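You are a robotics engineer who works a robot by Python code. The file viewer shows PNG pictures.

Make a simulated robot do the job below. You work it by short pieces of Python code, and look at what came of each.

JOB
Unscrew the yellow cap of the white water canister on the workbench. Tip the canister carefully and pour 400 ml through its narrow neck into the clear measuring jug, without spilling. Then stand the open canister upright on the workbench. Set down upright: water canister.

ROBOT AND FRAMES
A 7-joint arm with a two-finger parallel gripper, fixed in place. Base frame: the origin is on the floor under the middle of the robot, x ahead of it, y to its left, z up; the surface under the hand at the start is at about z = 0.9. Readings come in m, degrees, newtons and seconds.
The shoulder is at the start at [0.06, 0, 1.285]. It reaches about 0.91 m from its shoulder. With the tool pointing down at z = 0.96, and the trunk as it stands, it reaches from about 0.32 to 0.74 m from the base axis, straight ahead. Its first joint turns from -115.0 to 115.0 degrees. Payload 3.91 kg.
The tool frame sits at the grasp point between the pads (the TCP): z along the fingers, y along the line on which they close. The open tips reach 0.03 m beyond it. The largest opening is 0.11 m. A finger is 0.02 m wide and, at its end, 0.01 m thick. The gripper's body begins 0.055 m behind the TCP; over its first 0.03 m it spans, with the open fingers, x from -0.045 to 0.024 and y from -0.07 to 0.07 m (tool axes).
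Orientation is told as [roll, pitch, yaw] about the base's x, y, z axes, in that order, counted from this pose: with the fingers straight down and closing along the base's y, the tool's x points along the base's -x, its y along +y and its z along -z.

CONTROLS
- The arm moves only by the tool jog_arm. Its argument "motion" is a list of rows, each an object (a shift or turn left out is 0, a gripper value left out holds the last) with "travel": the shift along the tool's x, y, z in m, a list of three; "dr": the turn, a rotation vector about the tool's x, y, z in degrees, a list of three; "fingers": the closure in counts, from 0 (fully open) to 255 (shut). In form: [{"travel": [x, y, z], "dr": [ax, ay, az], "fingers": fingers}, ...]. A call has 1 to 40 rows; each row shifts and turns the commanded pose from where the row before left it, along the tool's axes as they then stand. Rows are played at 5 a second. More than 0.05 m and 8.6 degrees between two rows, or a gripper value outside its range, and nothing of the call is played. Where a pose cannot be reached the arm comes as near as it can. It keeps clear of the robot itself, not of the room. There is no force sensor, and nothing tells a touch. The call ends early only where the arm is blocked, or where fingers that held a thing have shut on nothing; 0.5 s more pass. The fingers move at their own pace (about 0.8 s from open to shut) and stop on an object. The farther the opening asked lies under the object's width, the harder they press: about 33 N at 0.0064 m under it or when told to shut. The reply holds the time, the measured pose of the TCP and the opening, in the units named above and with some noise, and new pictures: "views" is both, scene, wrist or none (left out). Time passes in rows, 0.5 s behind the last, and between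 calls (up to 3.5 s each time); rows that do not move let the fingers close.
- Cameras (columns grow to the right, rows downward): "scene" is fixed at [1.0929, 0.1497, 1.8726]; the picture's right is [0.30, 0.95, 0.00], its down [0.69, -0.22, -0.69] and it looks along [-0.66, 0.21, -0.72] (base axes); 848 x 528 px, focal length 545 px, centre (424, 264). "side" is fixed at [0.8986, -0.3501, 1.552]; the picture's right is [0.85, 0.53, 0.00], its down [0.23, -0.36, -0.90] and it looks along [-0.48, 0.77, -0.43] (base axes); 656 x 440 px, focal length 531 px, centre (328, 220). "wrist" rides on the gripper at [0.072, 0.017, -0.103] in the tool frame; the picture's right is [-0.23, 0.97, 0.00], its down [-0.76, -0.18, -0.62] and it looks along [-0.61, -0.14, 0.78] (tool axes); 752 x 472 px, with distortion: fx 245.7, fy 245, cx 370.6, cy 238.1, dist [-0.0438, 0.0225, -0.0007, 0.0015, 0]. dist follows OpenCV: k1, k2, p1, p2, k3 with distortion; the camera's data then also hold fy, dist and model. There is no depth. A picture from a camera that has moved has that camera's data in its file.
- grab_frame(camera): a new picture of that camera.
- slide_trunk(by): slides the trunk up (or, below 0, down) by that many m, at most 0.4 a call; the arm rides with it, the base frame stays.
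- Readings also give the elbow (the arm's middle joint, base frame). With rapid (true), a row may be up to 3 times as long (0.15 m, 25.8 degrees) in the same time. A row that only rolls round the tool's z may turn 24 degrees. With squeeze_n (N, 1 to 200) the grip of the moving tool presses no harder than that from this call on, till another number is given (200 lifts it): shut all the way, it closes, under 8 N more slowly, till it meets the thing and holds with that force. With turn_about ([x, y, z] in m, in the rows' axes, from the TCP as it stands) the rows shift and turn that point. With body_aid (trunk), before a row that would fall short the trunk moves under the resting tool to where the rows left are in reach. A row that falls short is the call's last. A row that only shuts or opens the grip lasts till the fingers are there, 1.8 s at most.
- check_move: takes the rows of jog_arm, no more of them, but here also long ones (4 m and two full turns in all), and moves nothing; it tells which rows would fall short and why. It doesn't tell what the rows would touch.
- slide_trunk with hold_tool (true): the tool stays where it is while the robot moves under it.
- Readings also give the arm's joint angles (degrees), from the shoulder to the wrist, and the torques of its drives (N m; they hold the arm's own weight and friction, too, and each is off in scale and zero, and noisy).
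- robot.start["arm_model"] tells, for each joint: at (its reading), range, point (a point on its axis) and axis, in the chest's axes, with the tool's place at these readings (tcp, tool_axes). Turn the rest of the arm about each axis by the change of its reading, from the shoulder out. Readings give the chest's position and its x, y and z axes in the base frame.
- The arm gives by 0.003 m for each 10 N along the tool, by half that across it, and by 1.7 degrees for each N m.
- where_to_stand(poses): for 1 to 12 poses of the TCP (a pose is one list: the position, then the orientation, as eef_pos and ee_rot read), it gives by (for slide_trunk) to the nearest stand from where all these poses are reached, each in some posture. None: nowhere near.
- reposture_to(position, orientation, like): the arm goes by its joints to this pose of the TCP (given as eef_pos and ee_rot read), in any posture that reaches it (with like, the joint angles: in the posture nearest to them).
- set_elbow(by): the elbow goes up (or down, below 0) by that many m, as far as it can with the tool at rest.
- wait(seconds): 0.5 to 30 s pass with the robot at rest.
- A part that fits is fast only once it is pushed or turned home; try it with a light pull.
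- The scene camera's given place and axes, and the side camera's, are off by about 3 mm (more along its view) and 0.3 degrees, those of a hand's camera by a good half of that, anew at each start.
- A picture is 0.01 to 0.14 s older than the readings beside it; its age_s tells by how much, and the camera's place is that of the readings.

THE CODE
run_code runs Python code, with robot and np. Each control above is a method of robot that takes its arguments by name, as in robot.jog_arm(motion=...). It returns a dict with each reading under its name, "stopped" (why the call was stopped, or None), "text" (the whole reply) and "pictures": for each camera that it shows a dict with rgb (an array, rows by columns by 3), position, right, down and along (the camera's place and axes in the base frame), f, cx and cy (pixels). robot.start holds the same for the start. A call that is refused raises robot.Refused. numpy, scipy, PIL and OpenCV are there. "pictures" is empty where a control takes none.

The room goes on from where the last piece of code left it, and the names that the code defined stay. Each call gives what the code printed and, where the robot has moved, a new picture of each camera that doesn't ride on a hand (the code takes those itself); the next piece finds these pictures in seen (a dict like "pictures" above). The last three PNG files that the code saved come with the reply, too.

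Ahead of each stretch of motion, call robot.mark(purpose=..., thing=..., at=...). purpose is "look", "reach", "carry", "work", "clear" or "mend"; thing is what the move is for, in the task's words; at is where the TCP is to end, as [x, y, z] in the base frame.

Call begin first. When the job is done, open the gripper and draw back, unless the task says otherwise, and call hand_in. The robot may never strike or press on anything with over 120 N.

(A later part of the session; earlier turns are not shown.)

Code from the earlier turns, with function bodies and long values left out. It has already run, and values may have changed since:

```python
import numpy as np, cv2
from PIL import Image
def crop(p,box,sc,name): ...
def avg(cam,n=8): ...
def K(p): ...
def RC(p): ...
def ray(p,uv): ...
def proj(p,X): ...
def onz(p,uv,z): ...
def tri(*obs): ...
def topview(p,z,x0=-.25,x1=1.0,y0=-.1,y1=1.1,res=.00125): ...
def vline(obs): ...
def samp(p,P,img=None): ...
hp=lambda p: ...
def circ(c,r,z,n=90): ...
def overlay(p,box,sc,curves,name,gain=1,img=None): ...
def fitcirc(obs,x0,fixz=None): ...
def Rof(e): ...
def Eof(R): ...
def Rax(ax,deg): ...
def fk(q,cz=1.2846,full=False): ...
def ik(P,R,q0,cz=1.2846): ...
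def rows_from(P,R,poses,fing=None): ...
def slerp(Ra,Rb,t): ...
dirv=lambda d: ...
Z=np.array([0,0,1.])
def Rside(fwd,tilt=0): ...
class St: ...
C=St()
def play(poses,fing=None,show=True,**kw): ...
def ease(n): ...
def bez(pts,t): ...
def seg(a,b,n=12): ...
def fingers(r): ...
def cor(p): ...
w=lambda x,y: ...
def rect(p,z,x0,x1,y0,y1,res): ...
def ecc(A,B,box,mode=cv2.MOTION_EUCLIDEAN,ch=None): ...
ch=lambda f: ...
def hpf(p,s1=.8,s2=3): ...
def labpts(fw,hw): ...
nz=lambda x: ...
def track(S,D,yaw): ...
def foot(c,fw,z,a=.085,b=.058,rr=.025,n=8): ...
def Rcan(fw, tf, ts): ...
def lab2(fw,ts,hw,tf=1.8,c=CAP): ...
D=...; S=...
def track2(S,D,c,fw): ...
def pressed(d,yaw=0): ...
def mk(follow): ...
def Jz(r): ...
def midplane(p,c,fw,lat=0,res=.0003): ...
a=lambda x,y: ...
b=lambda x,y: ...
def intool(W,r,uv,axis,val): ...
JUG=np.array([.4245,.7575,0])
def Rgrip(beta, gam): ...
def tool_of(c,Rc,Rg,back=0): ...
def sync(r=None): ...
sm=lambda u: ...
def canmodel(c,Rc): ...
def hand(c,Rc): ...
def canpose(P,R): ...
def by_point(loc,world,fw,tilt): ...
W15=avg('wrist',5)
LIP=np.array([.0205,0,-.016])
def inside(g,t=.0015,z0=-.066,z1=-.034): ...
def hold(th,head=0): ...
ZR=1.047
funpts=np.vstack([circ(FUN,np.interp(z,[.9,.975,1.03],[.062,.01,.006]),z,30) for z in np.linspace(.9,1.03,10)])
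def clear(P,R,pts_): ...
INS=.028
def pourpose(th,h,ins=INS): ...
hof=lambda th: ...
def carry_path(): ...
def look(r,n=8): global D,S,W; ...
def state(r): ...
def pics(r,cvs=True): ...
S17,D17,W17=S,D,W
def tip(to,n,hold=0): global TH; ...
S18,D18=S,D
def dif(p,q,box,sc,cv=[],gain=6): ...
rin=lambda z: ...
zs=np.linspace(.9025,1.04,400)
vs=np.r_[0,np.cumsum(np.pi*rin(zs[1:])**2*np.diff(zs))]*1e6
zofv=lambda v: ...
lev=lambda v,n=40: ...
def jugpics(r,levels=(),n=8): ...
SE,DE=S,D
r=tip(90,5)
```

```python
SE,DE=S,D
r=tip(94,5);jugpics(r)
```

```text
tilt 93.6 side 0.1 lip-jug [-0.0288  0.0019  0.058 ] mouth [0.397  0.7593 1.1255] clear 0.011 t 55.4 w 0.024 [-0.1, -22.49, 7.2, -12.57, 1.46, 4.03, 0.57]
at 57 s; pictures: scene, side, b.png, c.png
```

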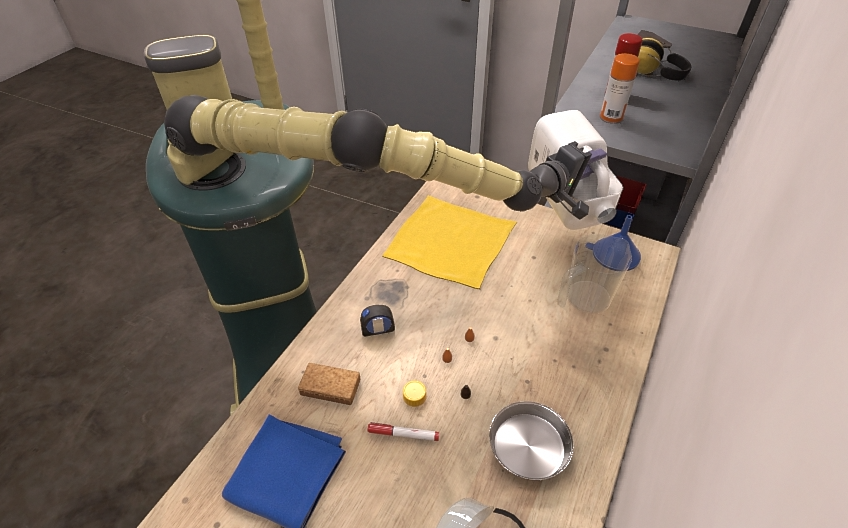

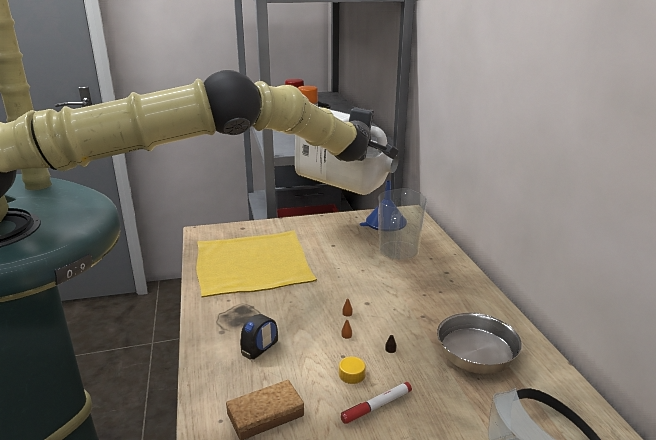

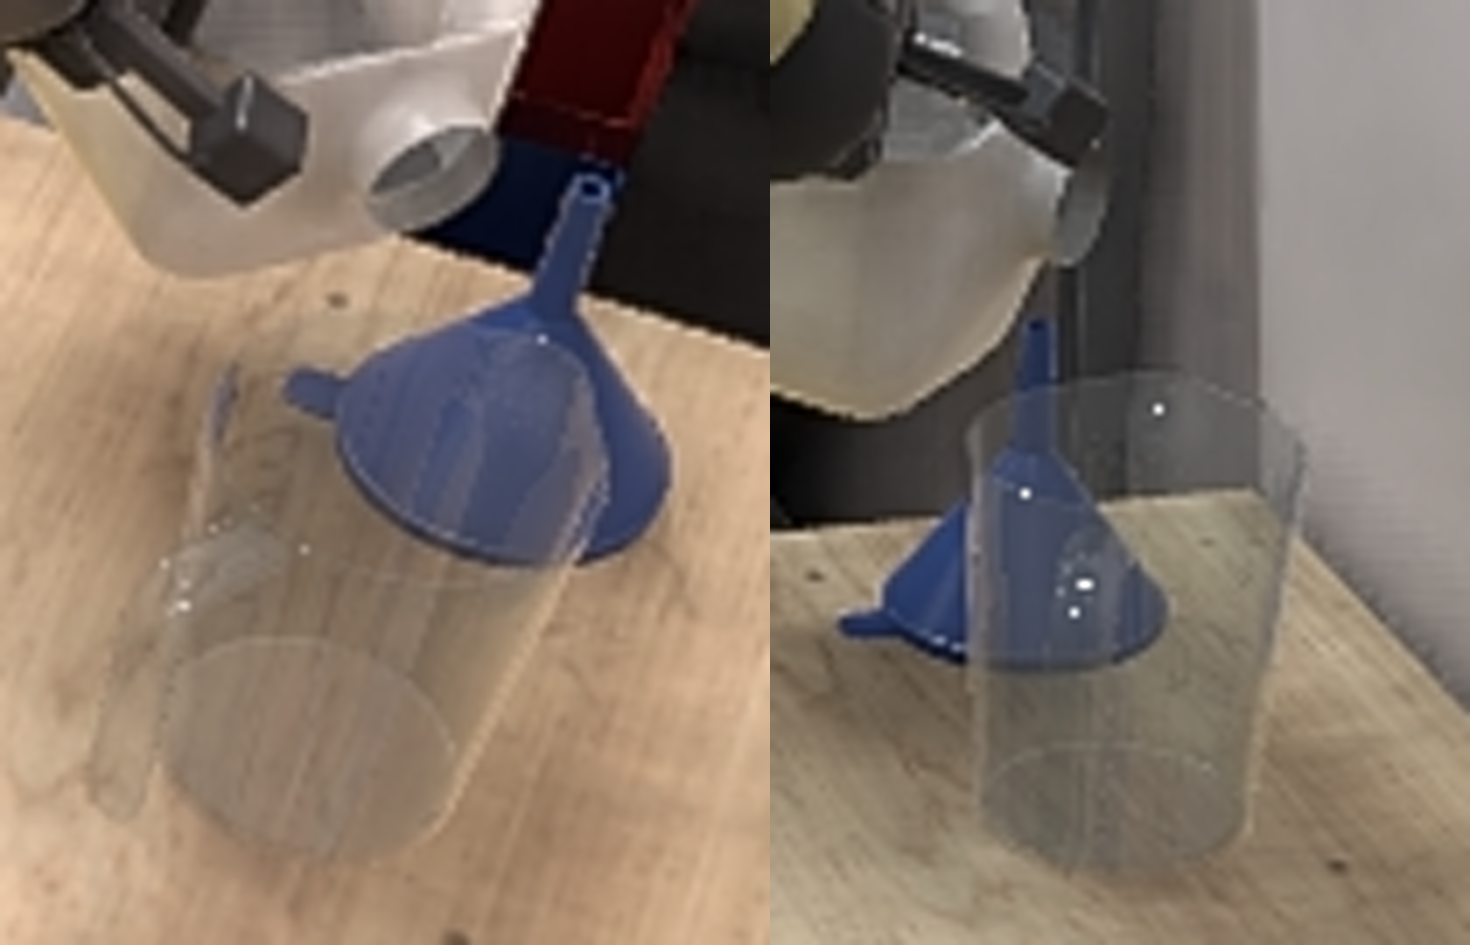

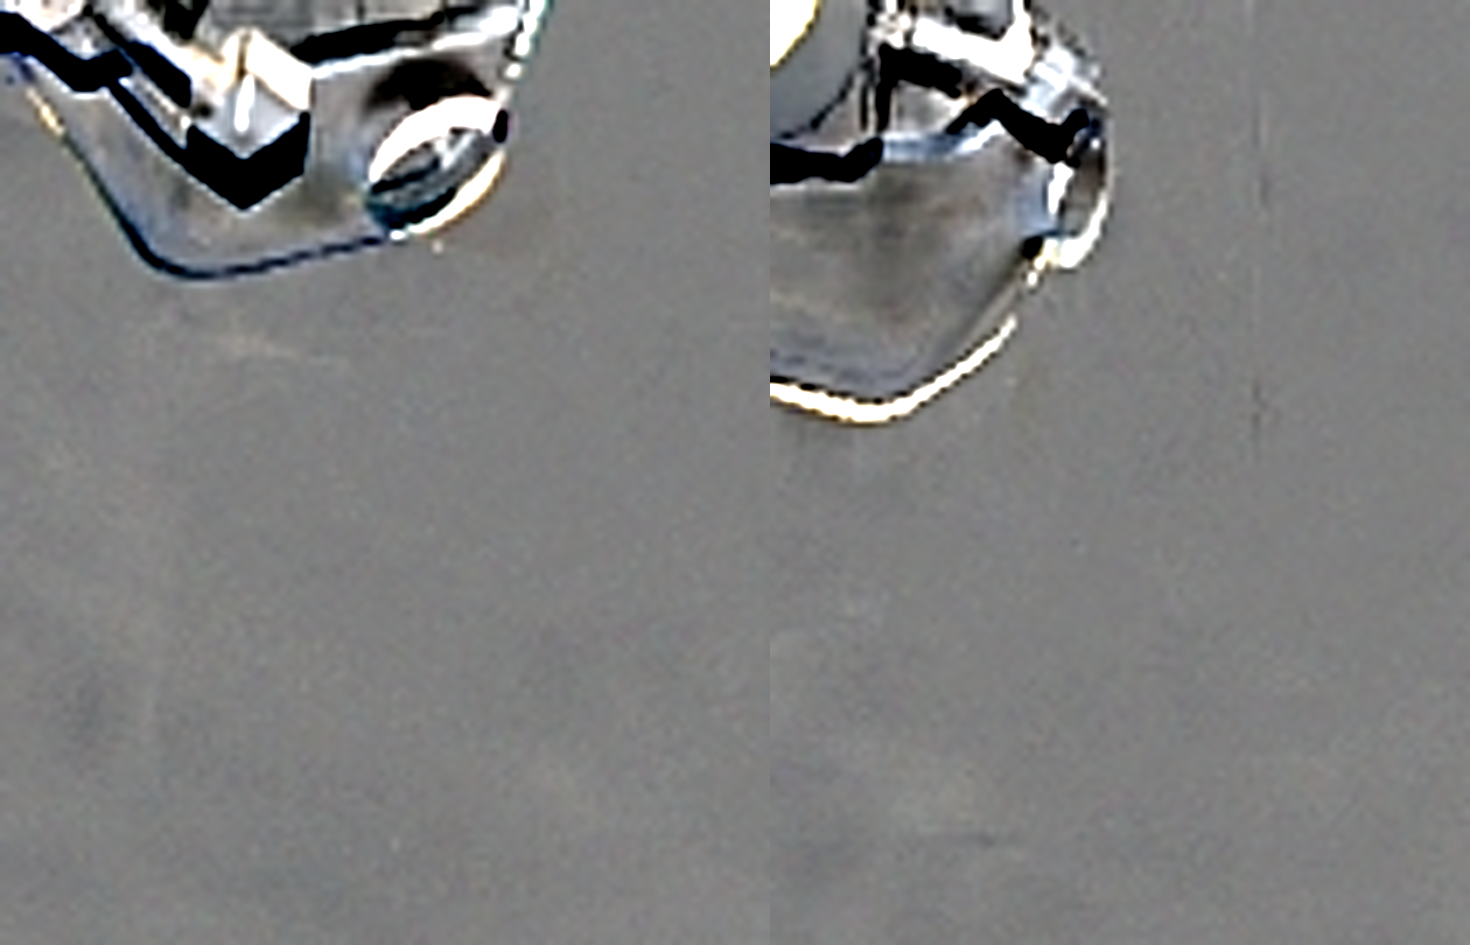

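```python
SE,DE=S,D
def look(r,n=1):
    global S,D
    S=avg('scene',n);D=avg('side',n)
jugpics(r,n=2)
```

```text
at 57 s; pictures: b.png, c.png
```

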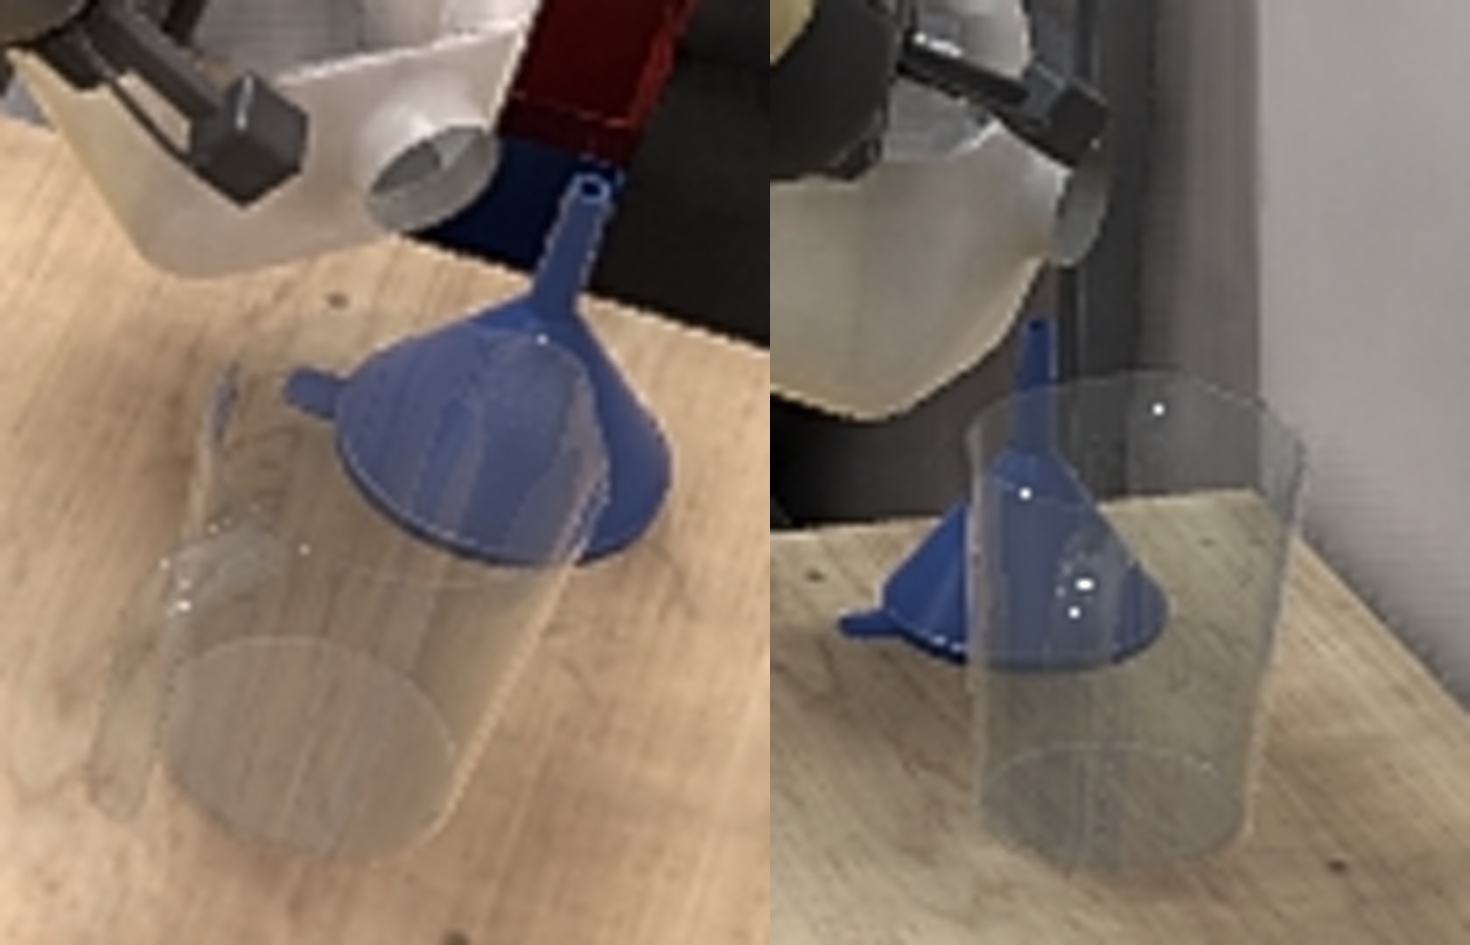

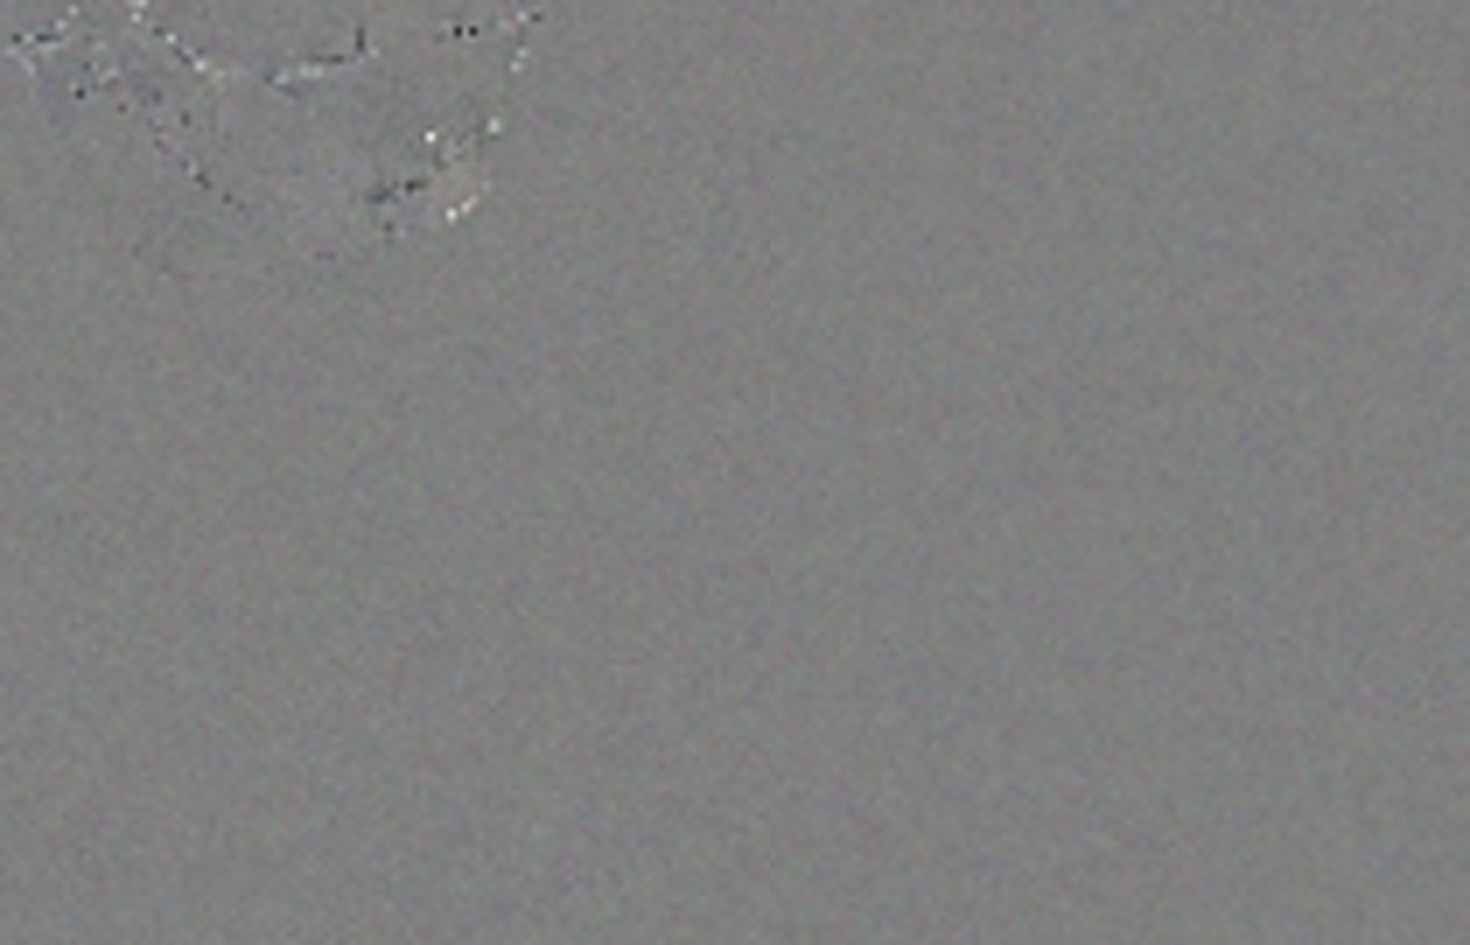

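```python
SE=avg('scene',16);DE=avg('side',16)
r=tip(97,4);jugpics(r,n=1)
```

```text
tilt 96.8 side -0.4 lip-jug [-0.0291  0.0016  0.0526] mouth [0.3978 0.7592 1.12  ] clear 0.011 t 58.4 w 0.024 [0.51, -22.18, 7.06, -12.17, 1.59, 3.76, 0.61]
at 59 s; pictures: scene, side, b.png, c.png
```

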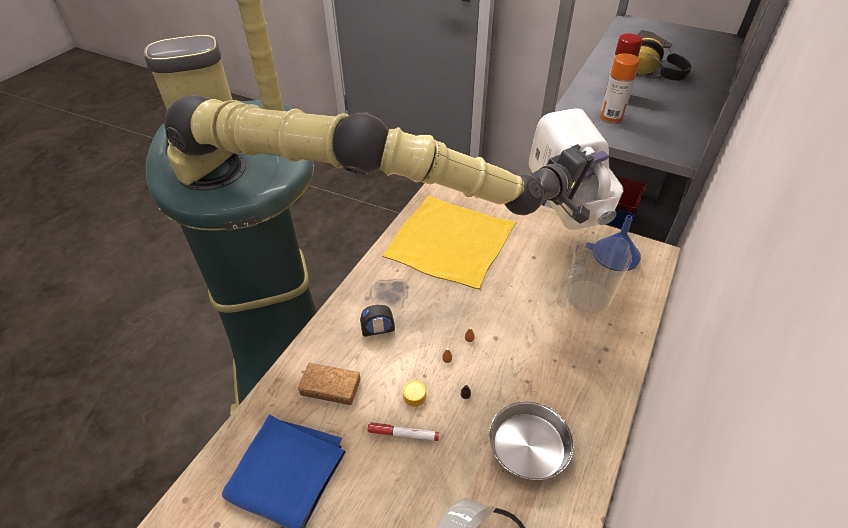

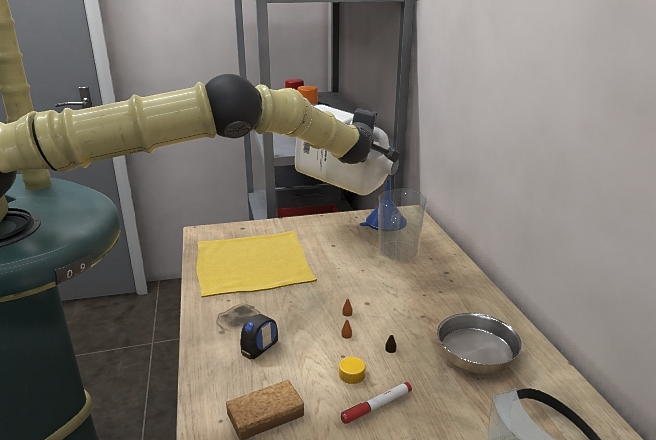

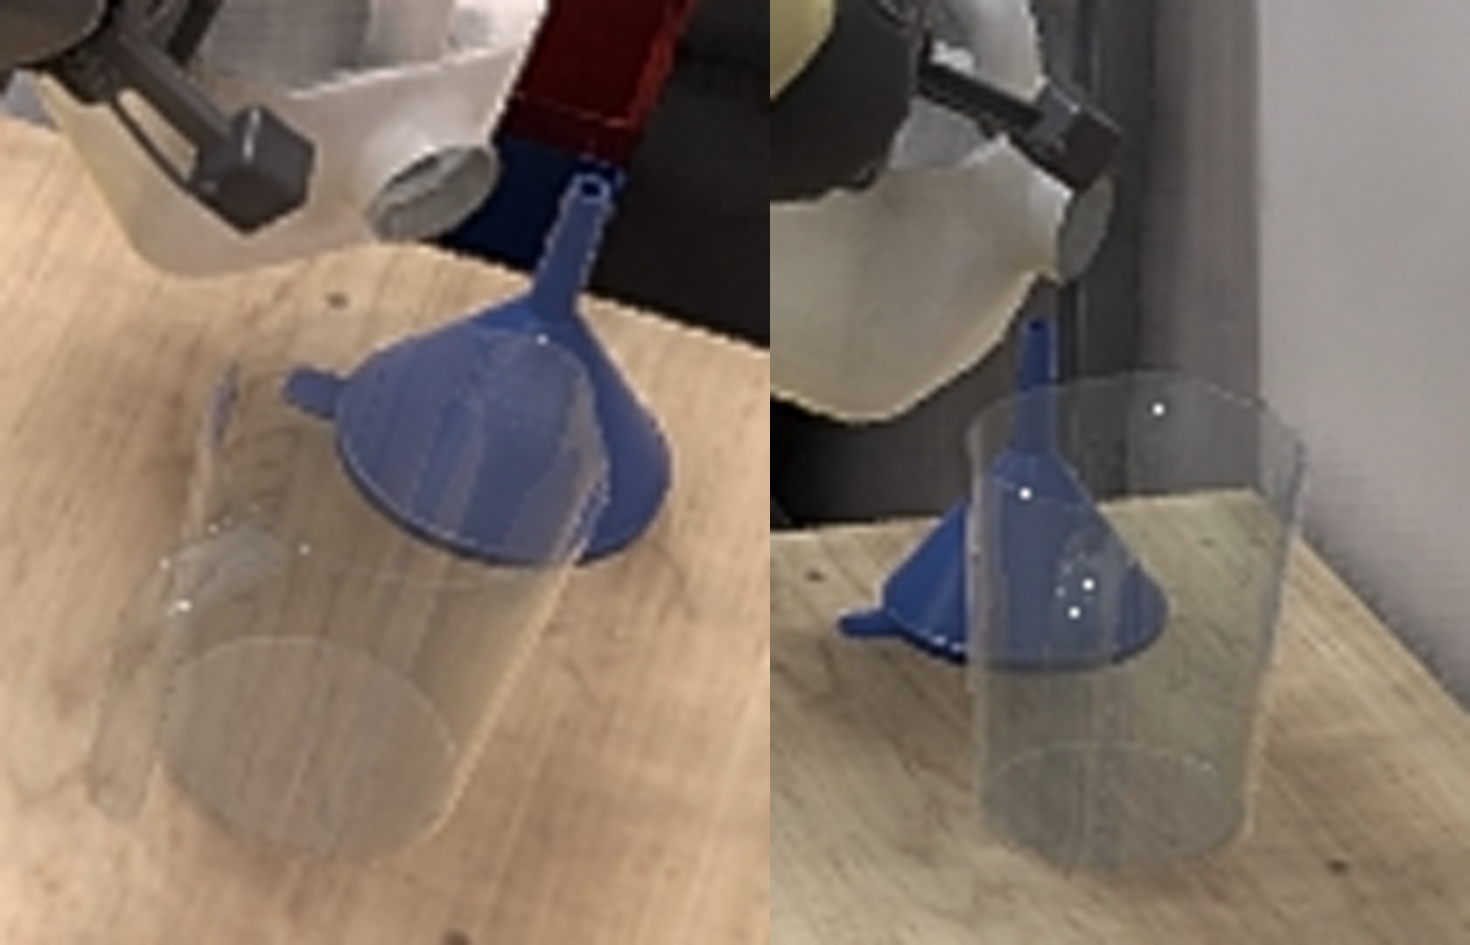

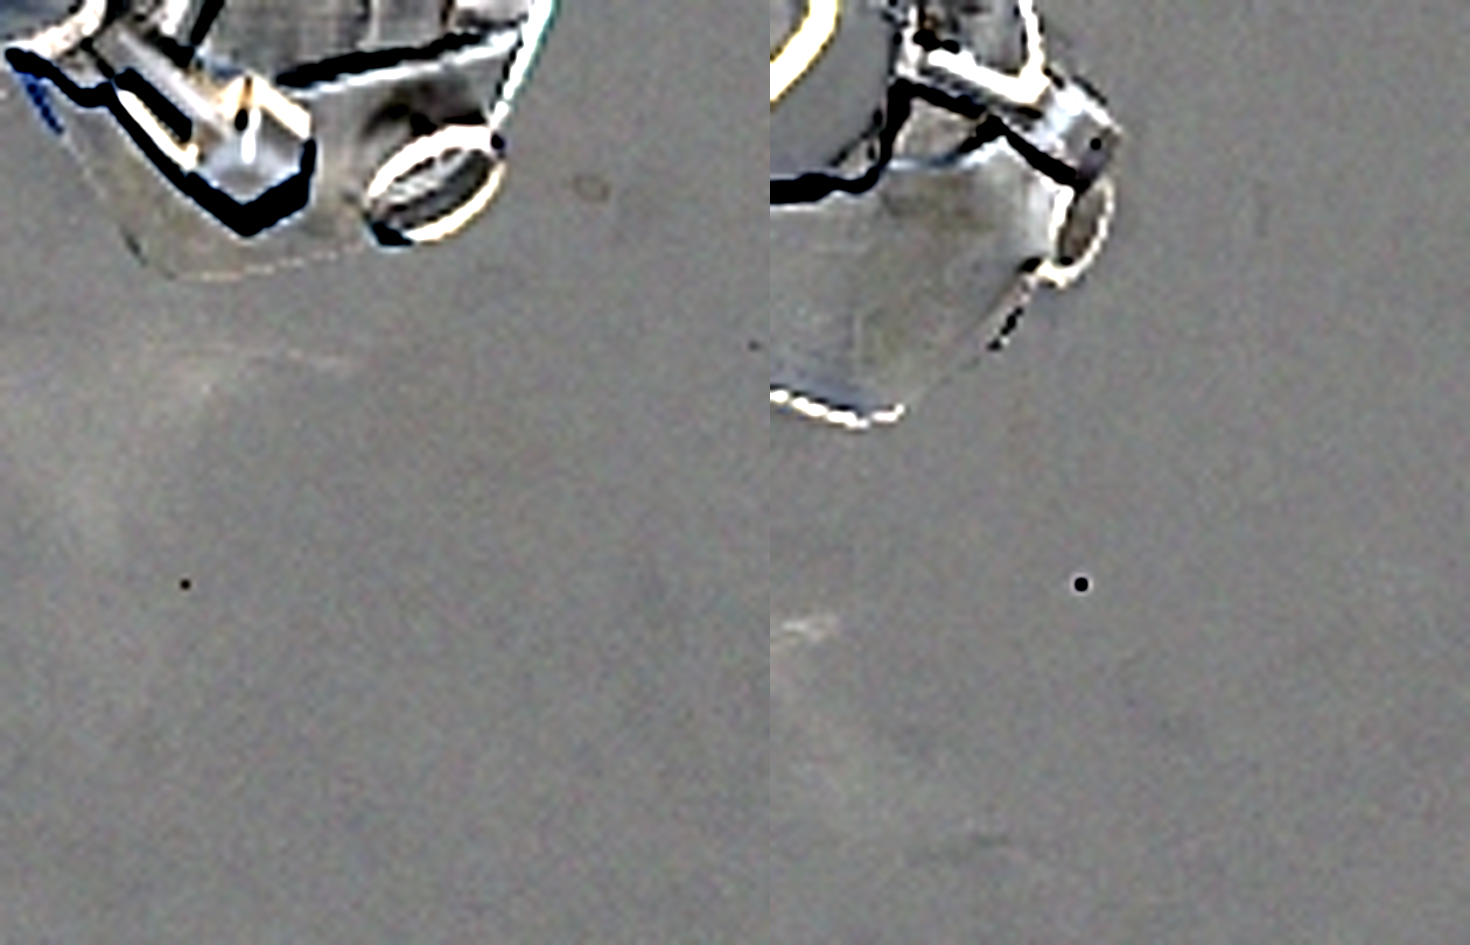

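```python
SE0,DE0=SE,DE
SE=avg('scene',8);DE=avg('side',8)
r=tip(100,4);jugpics(r,n=1)
```

```text
tilt 99.9 side -0.1 lip-jug [-0.0283  0.0005  0.0461] mouth [0.3998 0.758  1.1133] clear 0.010 t 61.0 w 0.024 [-0.08, -22.6, 7.07, -11.97, 1.67, 3.69, 0.56]
at 61 s; pictures: scene, side, b.png, c.png
```

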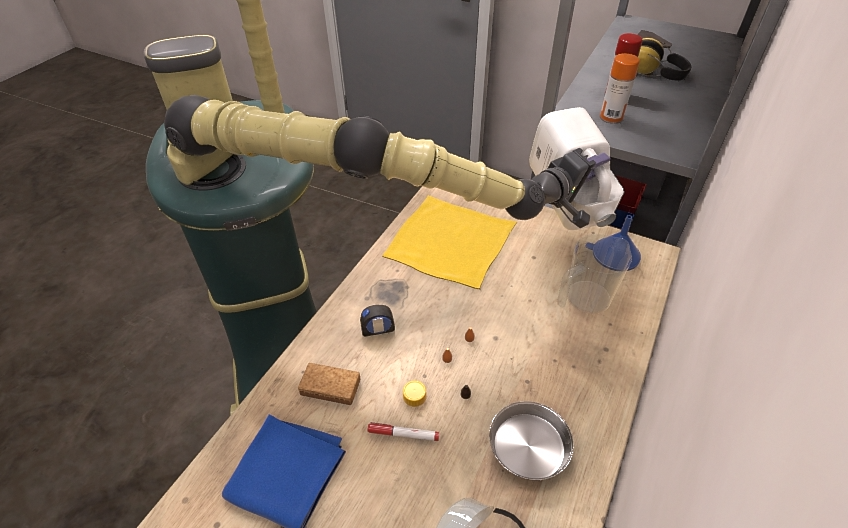

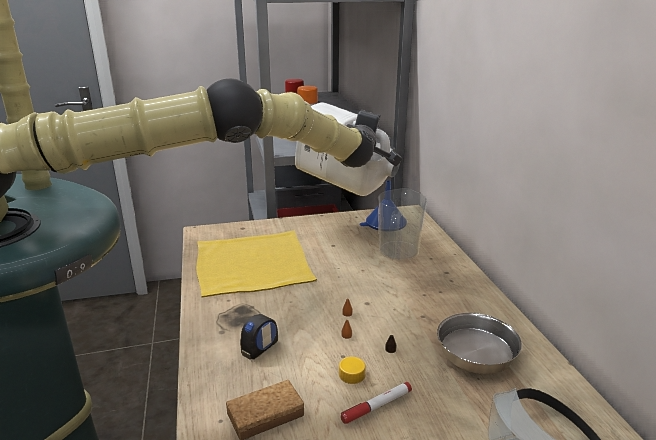

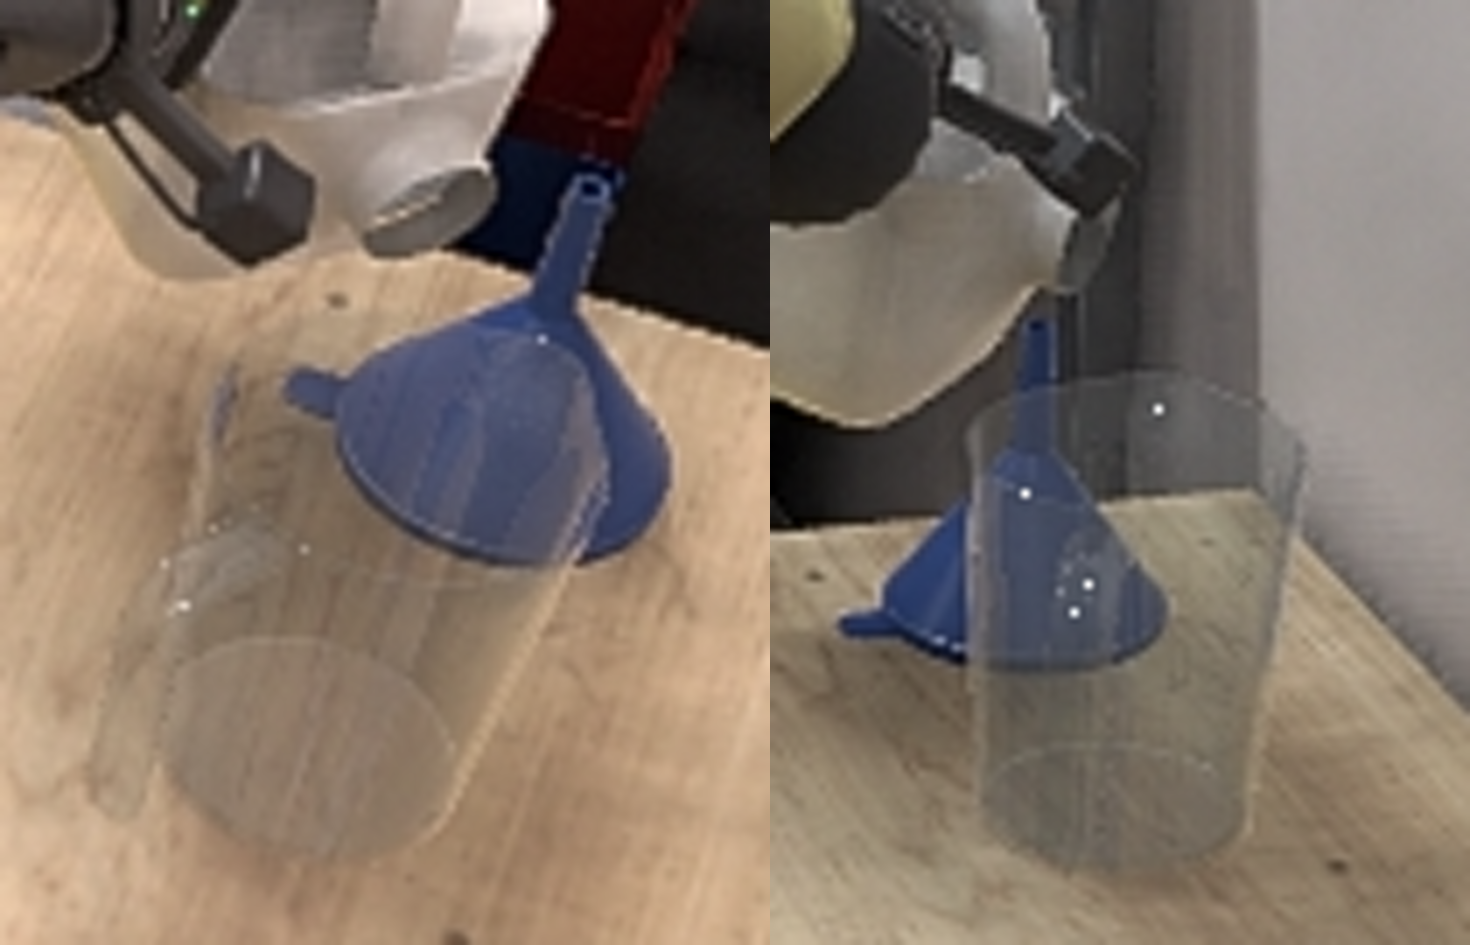

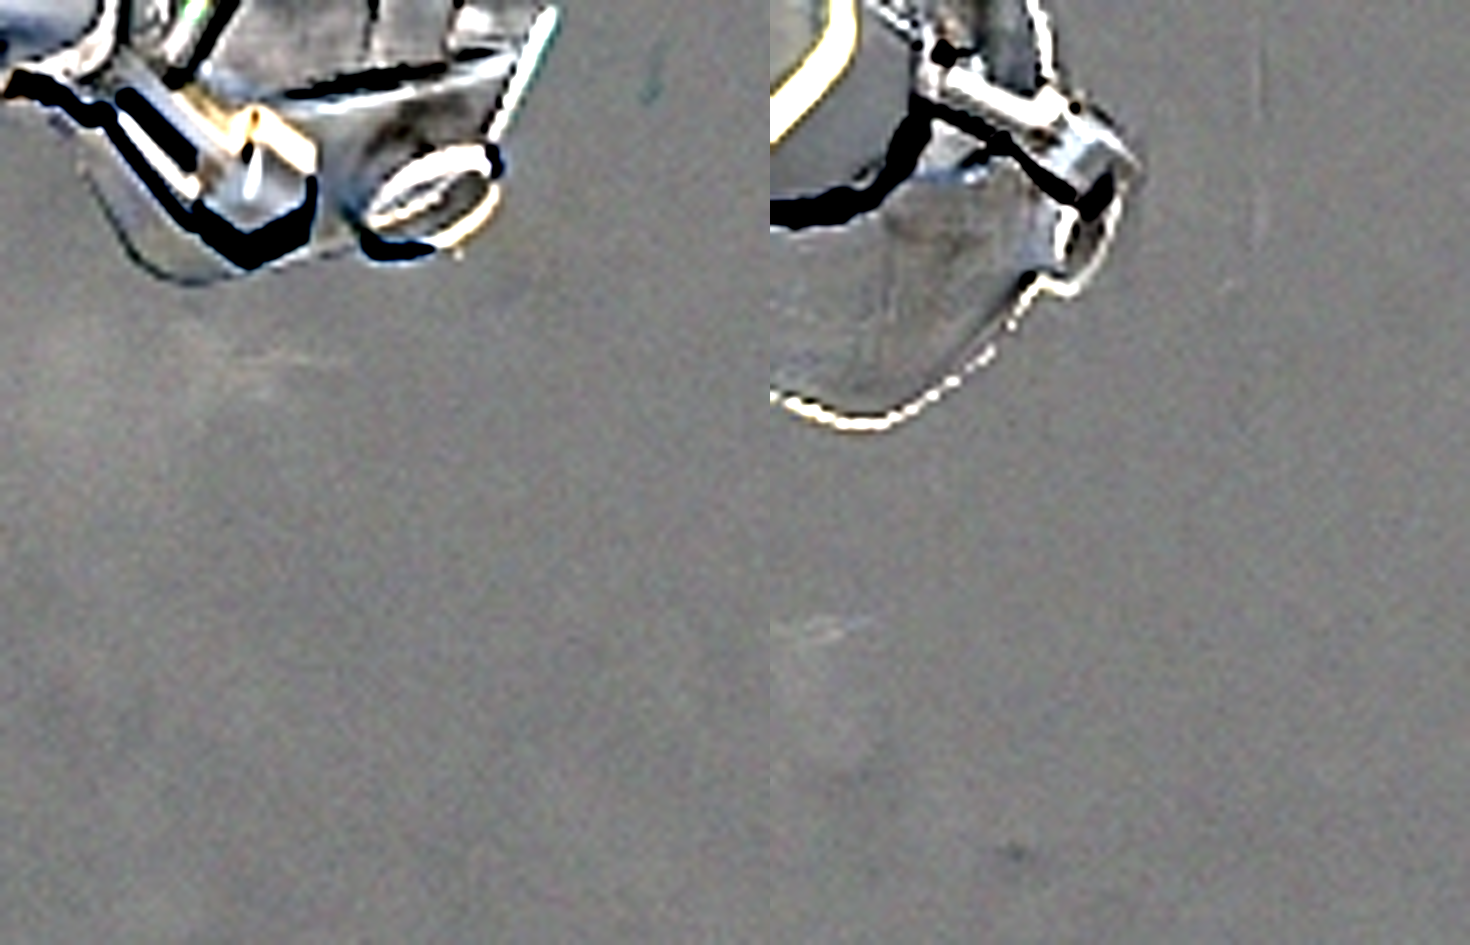

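```python
print(r['text'])
SE=avg('scene',12);DE=avg('side',12);W=avg('wrist',2)
for dF in (0,-.4,-.8):
    ps=[]
    for t in range(102,136,2):
        FP=-1+dF*(t-100);ps.append(pourpose(t,hof(t)))
    print(dF,robot.check_move(motion=rows_from(C.P,C.R,ps))['text'][:150],np.round(min(clear(*p,funpts) for p in ps),3))
FP=-1
Image.fromarray(np.vstack([W15['rgb'],W['rgb']])).save('a.png')
Image.fromarray(np.hstack([dif(SE,SE0,(545,190,655,325),7,[],6),dif(DE,DE0,(350,135,450,270),7,[],6)])).save('c.png')
```

```text
t: 61.0
eef_pos: [0.3263, 0.7505, 1.1989]
ee_rot: [-84.2, -12.8, -160.7]
width: 0.024
joint angles: [-43.1, 76.8, 40.7, 55.2, 76.7, 36.5, 150.7]
joint torques: [-0.08, -22.6, 7.07, -11.97, 1.67, 3.69, 0.56]
elbow: [0.324, 0.2829, 1.3438]
joints allow a turn about the tool's z of: [20.0, -360.0]
trunk travel left (down, up): [-0.87, 0.12]
chest position: [0.0008, 0.0019, 1.2856]
chest axes: [[1.0, 0.0, -0.0006], [-0.0001, 1.0, -0.0012], [0.0006, 0.0012, 1.0]]
0 would fall short: row 11, 12, 13, 14, 15, 16, 17 (row 11: joint 7 at its end (1 is at the shoulder); short by 0.003 m and 1.0 degrees; another posture 0.078
-0.4 every row is in reach 0.065
-0.8 every row is in reach 0.053
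at 62 s; pictures: scene, side, a.png, c.png
```

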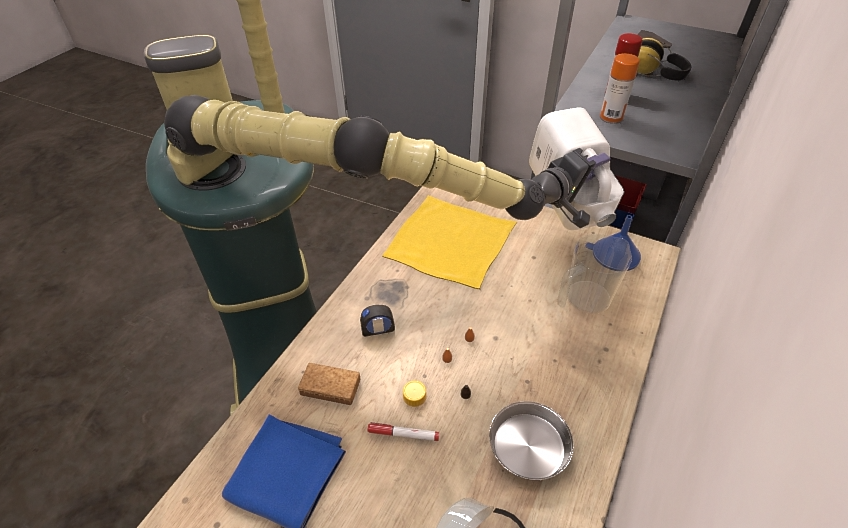

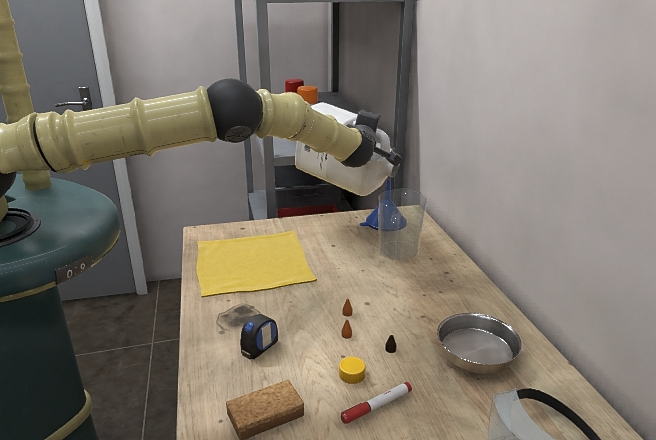

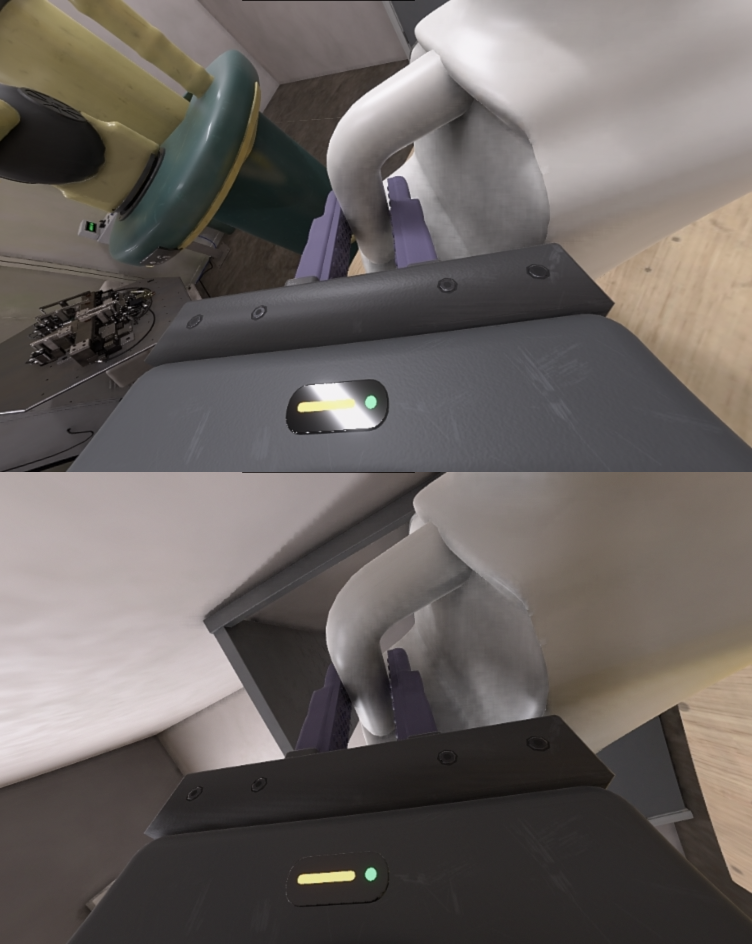

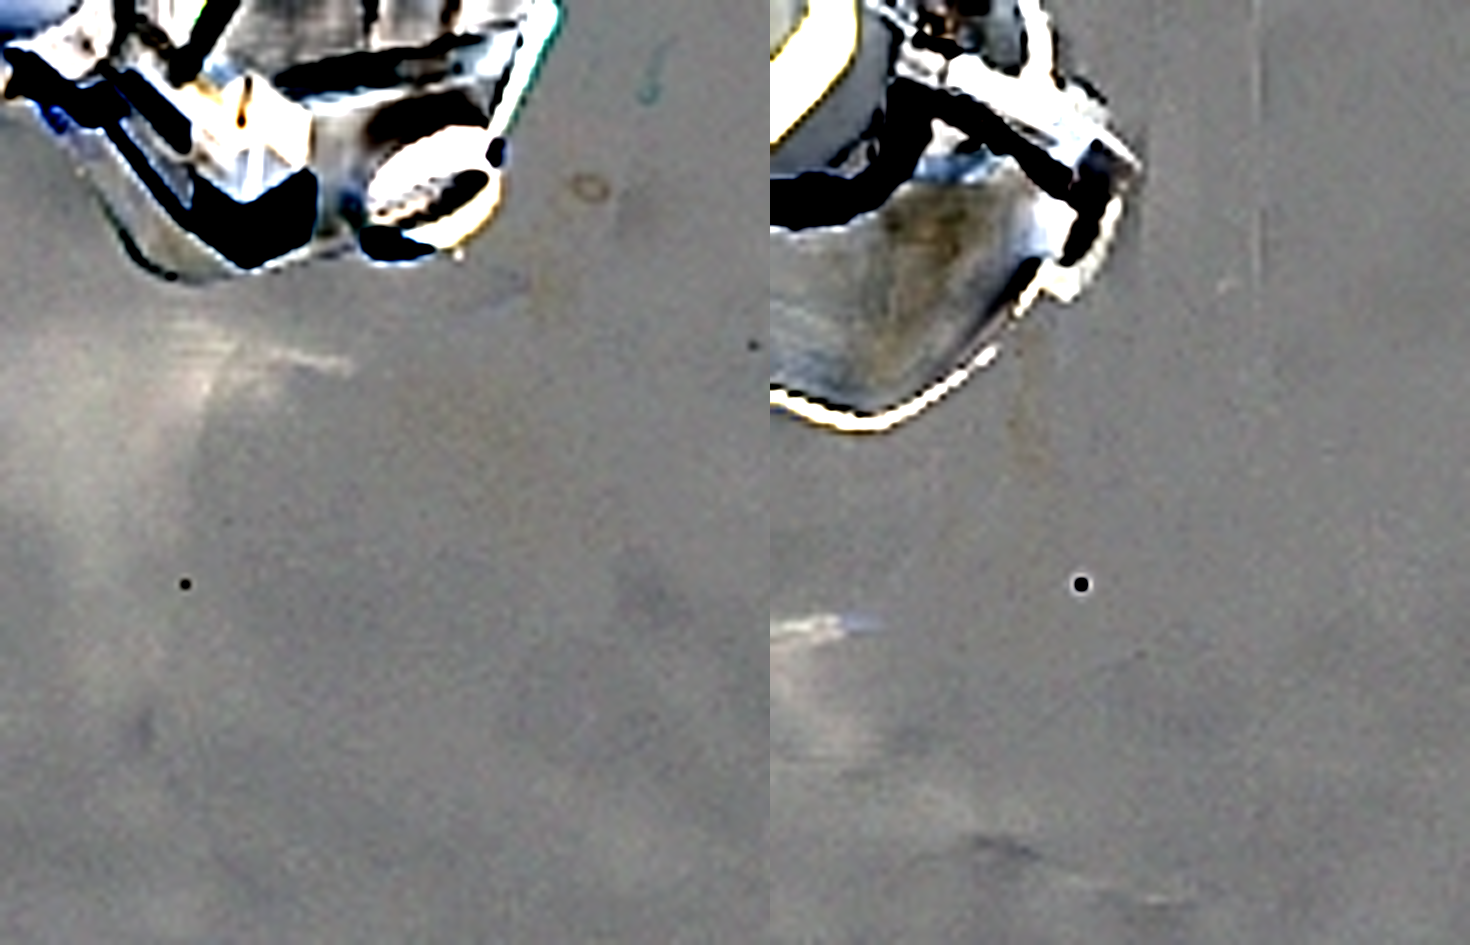

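```python
def pourpose(th,h,ins=INS):
    fp=-1-.35*max(0,th-100);return by_point(LIP,JUG+Z*(ZR+h)+(ins-.059)*dirv(fp),fp,th)
r=tip(103.5,5);jugpics(r,n=1)
```

```text
tilt 103.2 side -0.2 lip-jug [-0.0283  0.0023  0.0418] mouth [0.4009 0.7597 1.1088] clear 0.011 t 63.5 w 0.024 [-0.33, -22.16, 6.85, -12.5, 1.58, 3.99, 0.59]
at 64 s; pictures: scene, side, b.png, c.png
```

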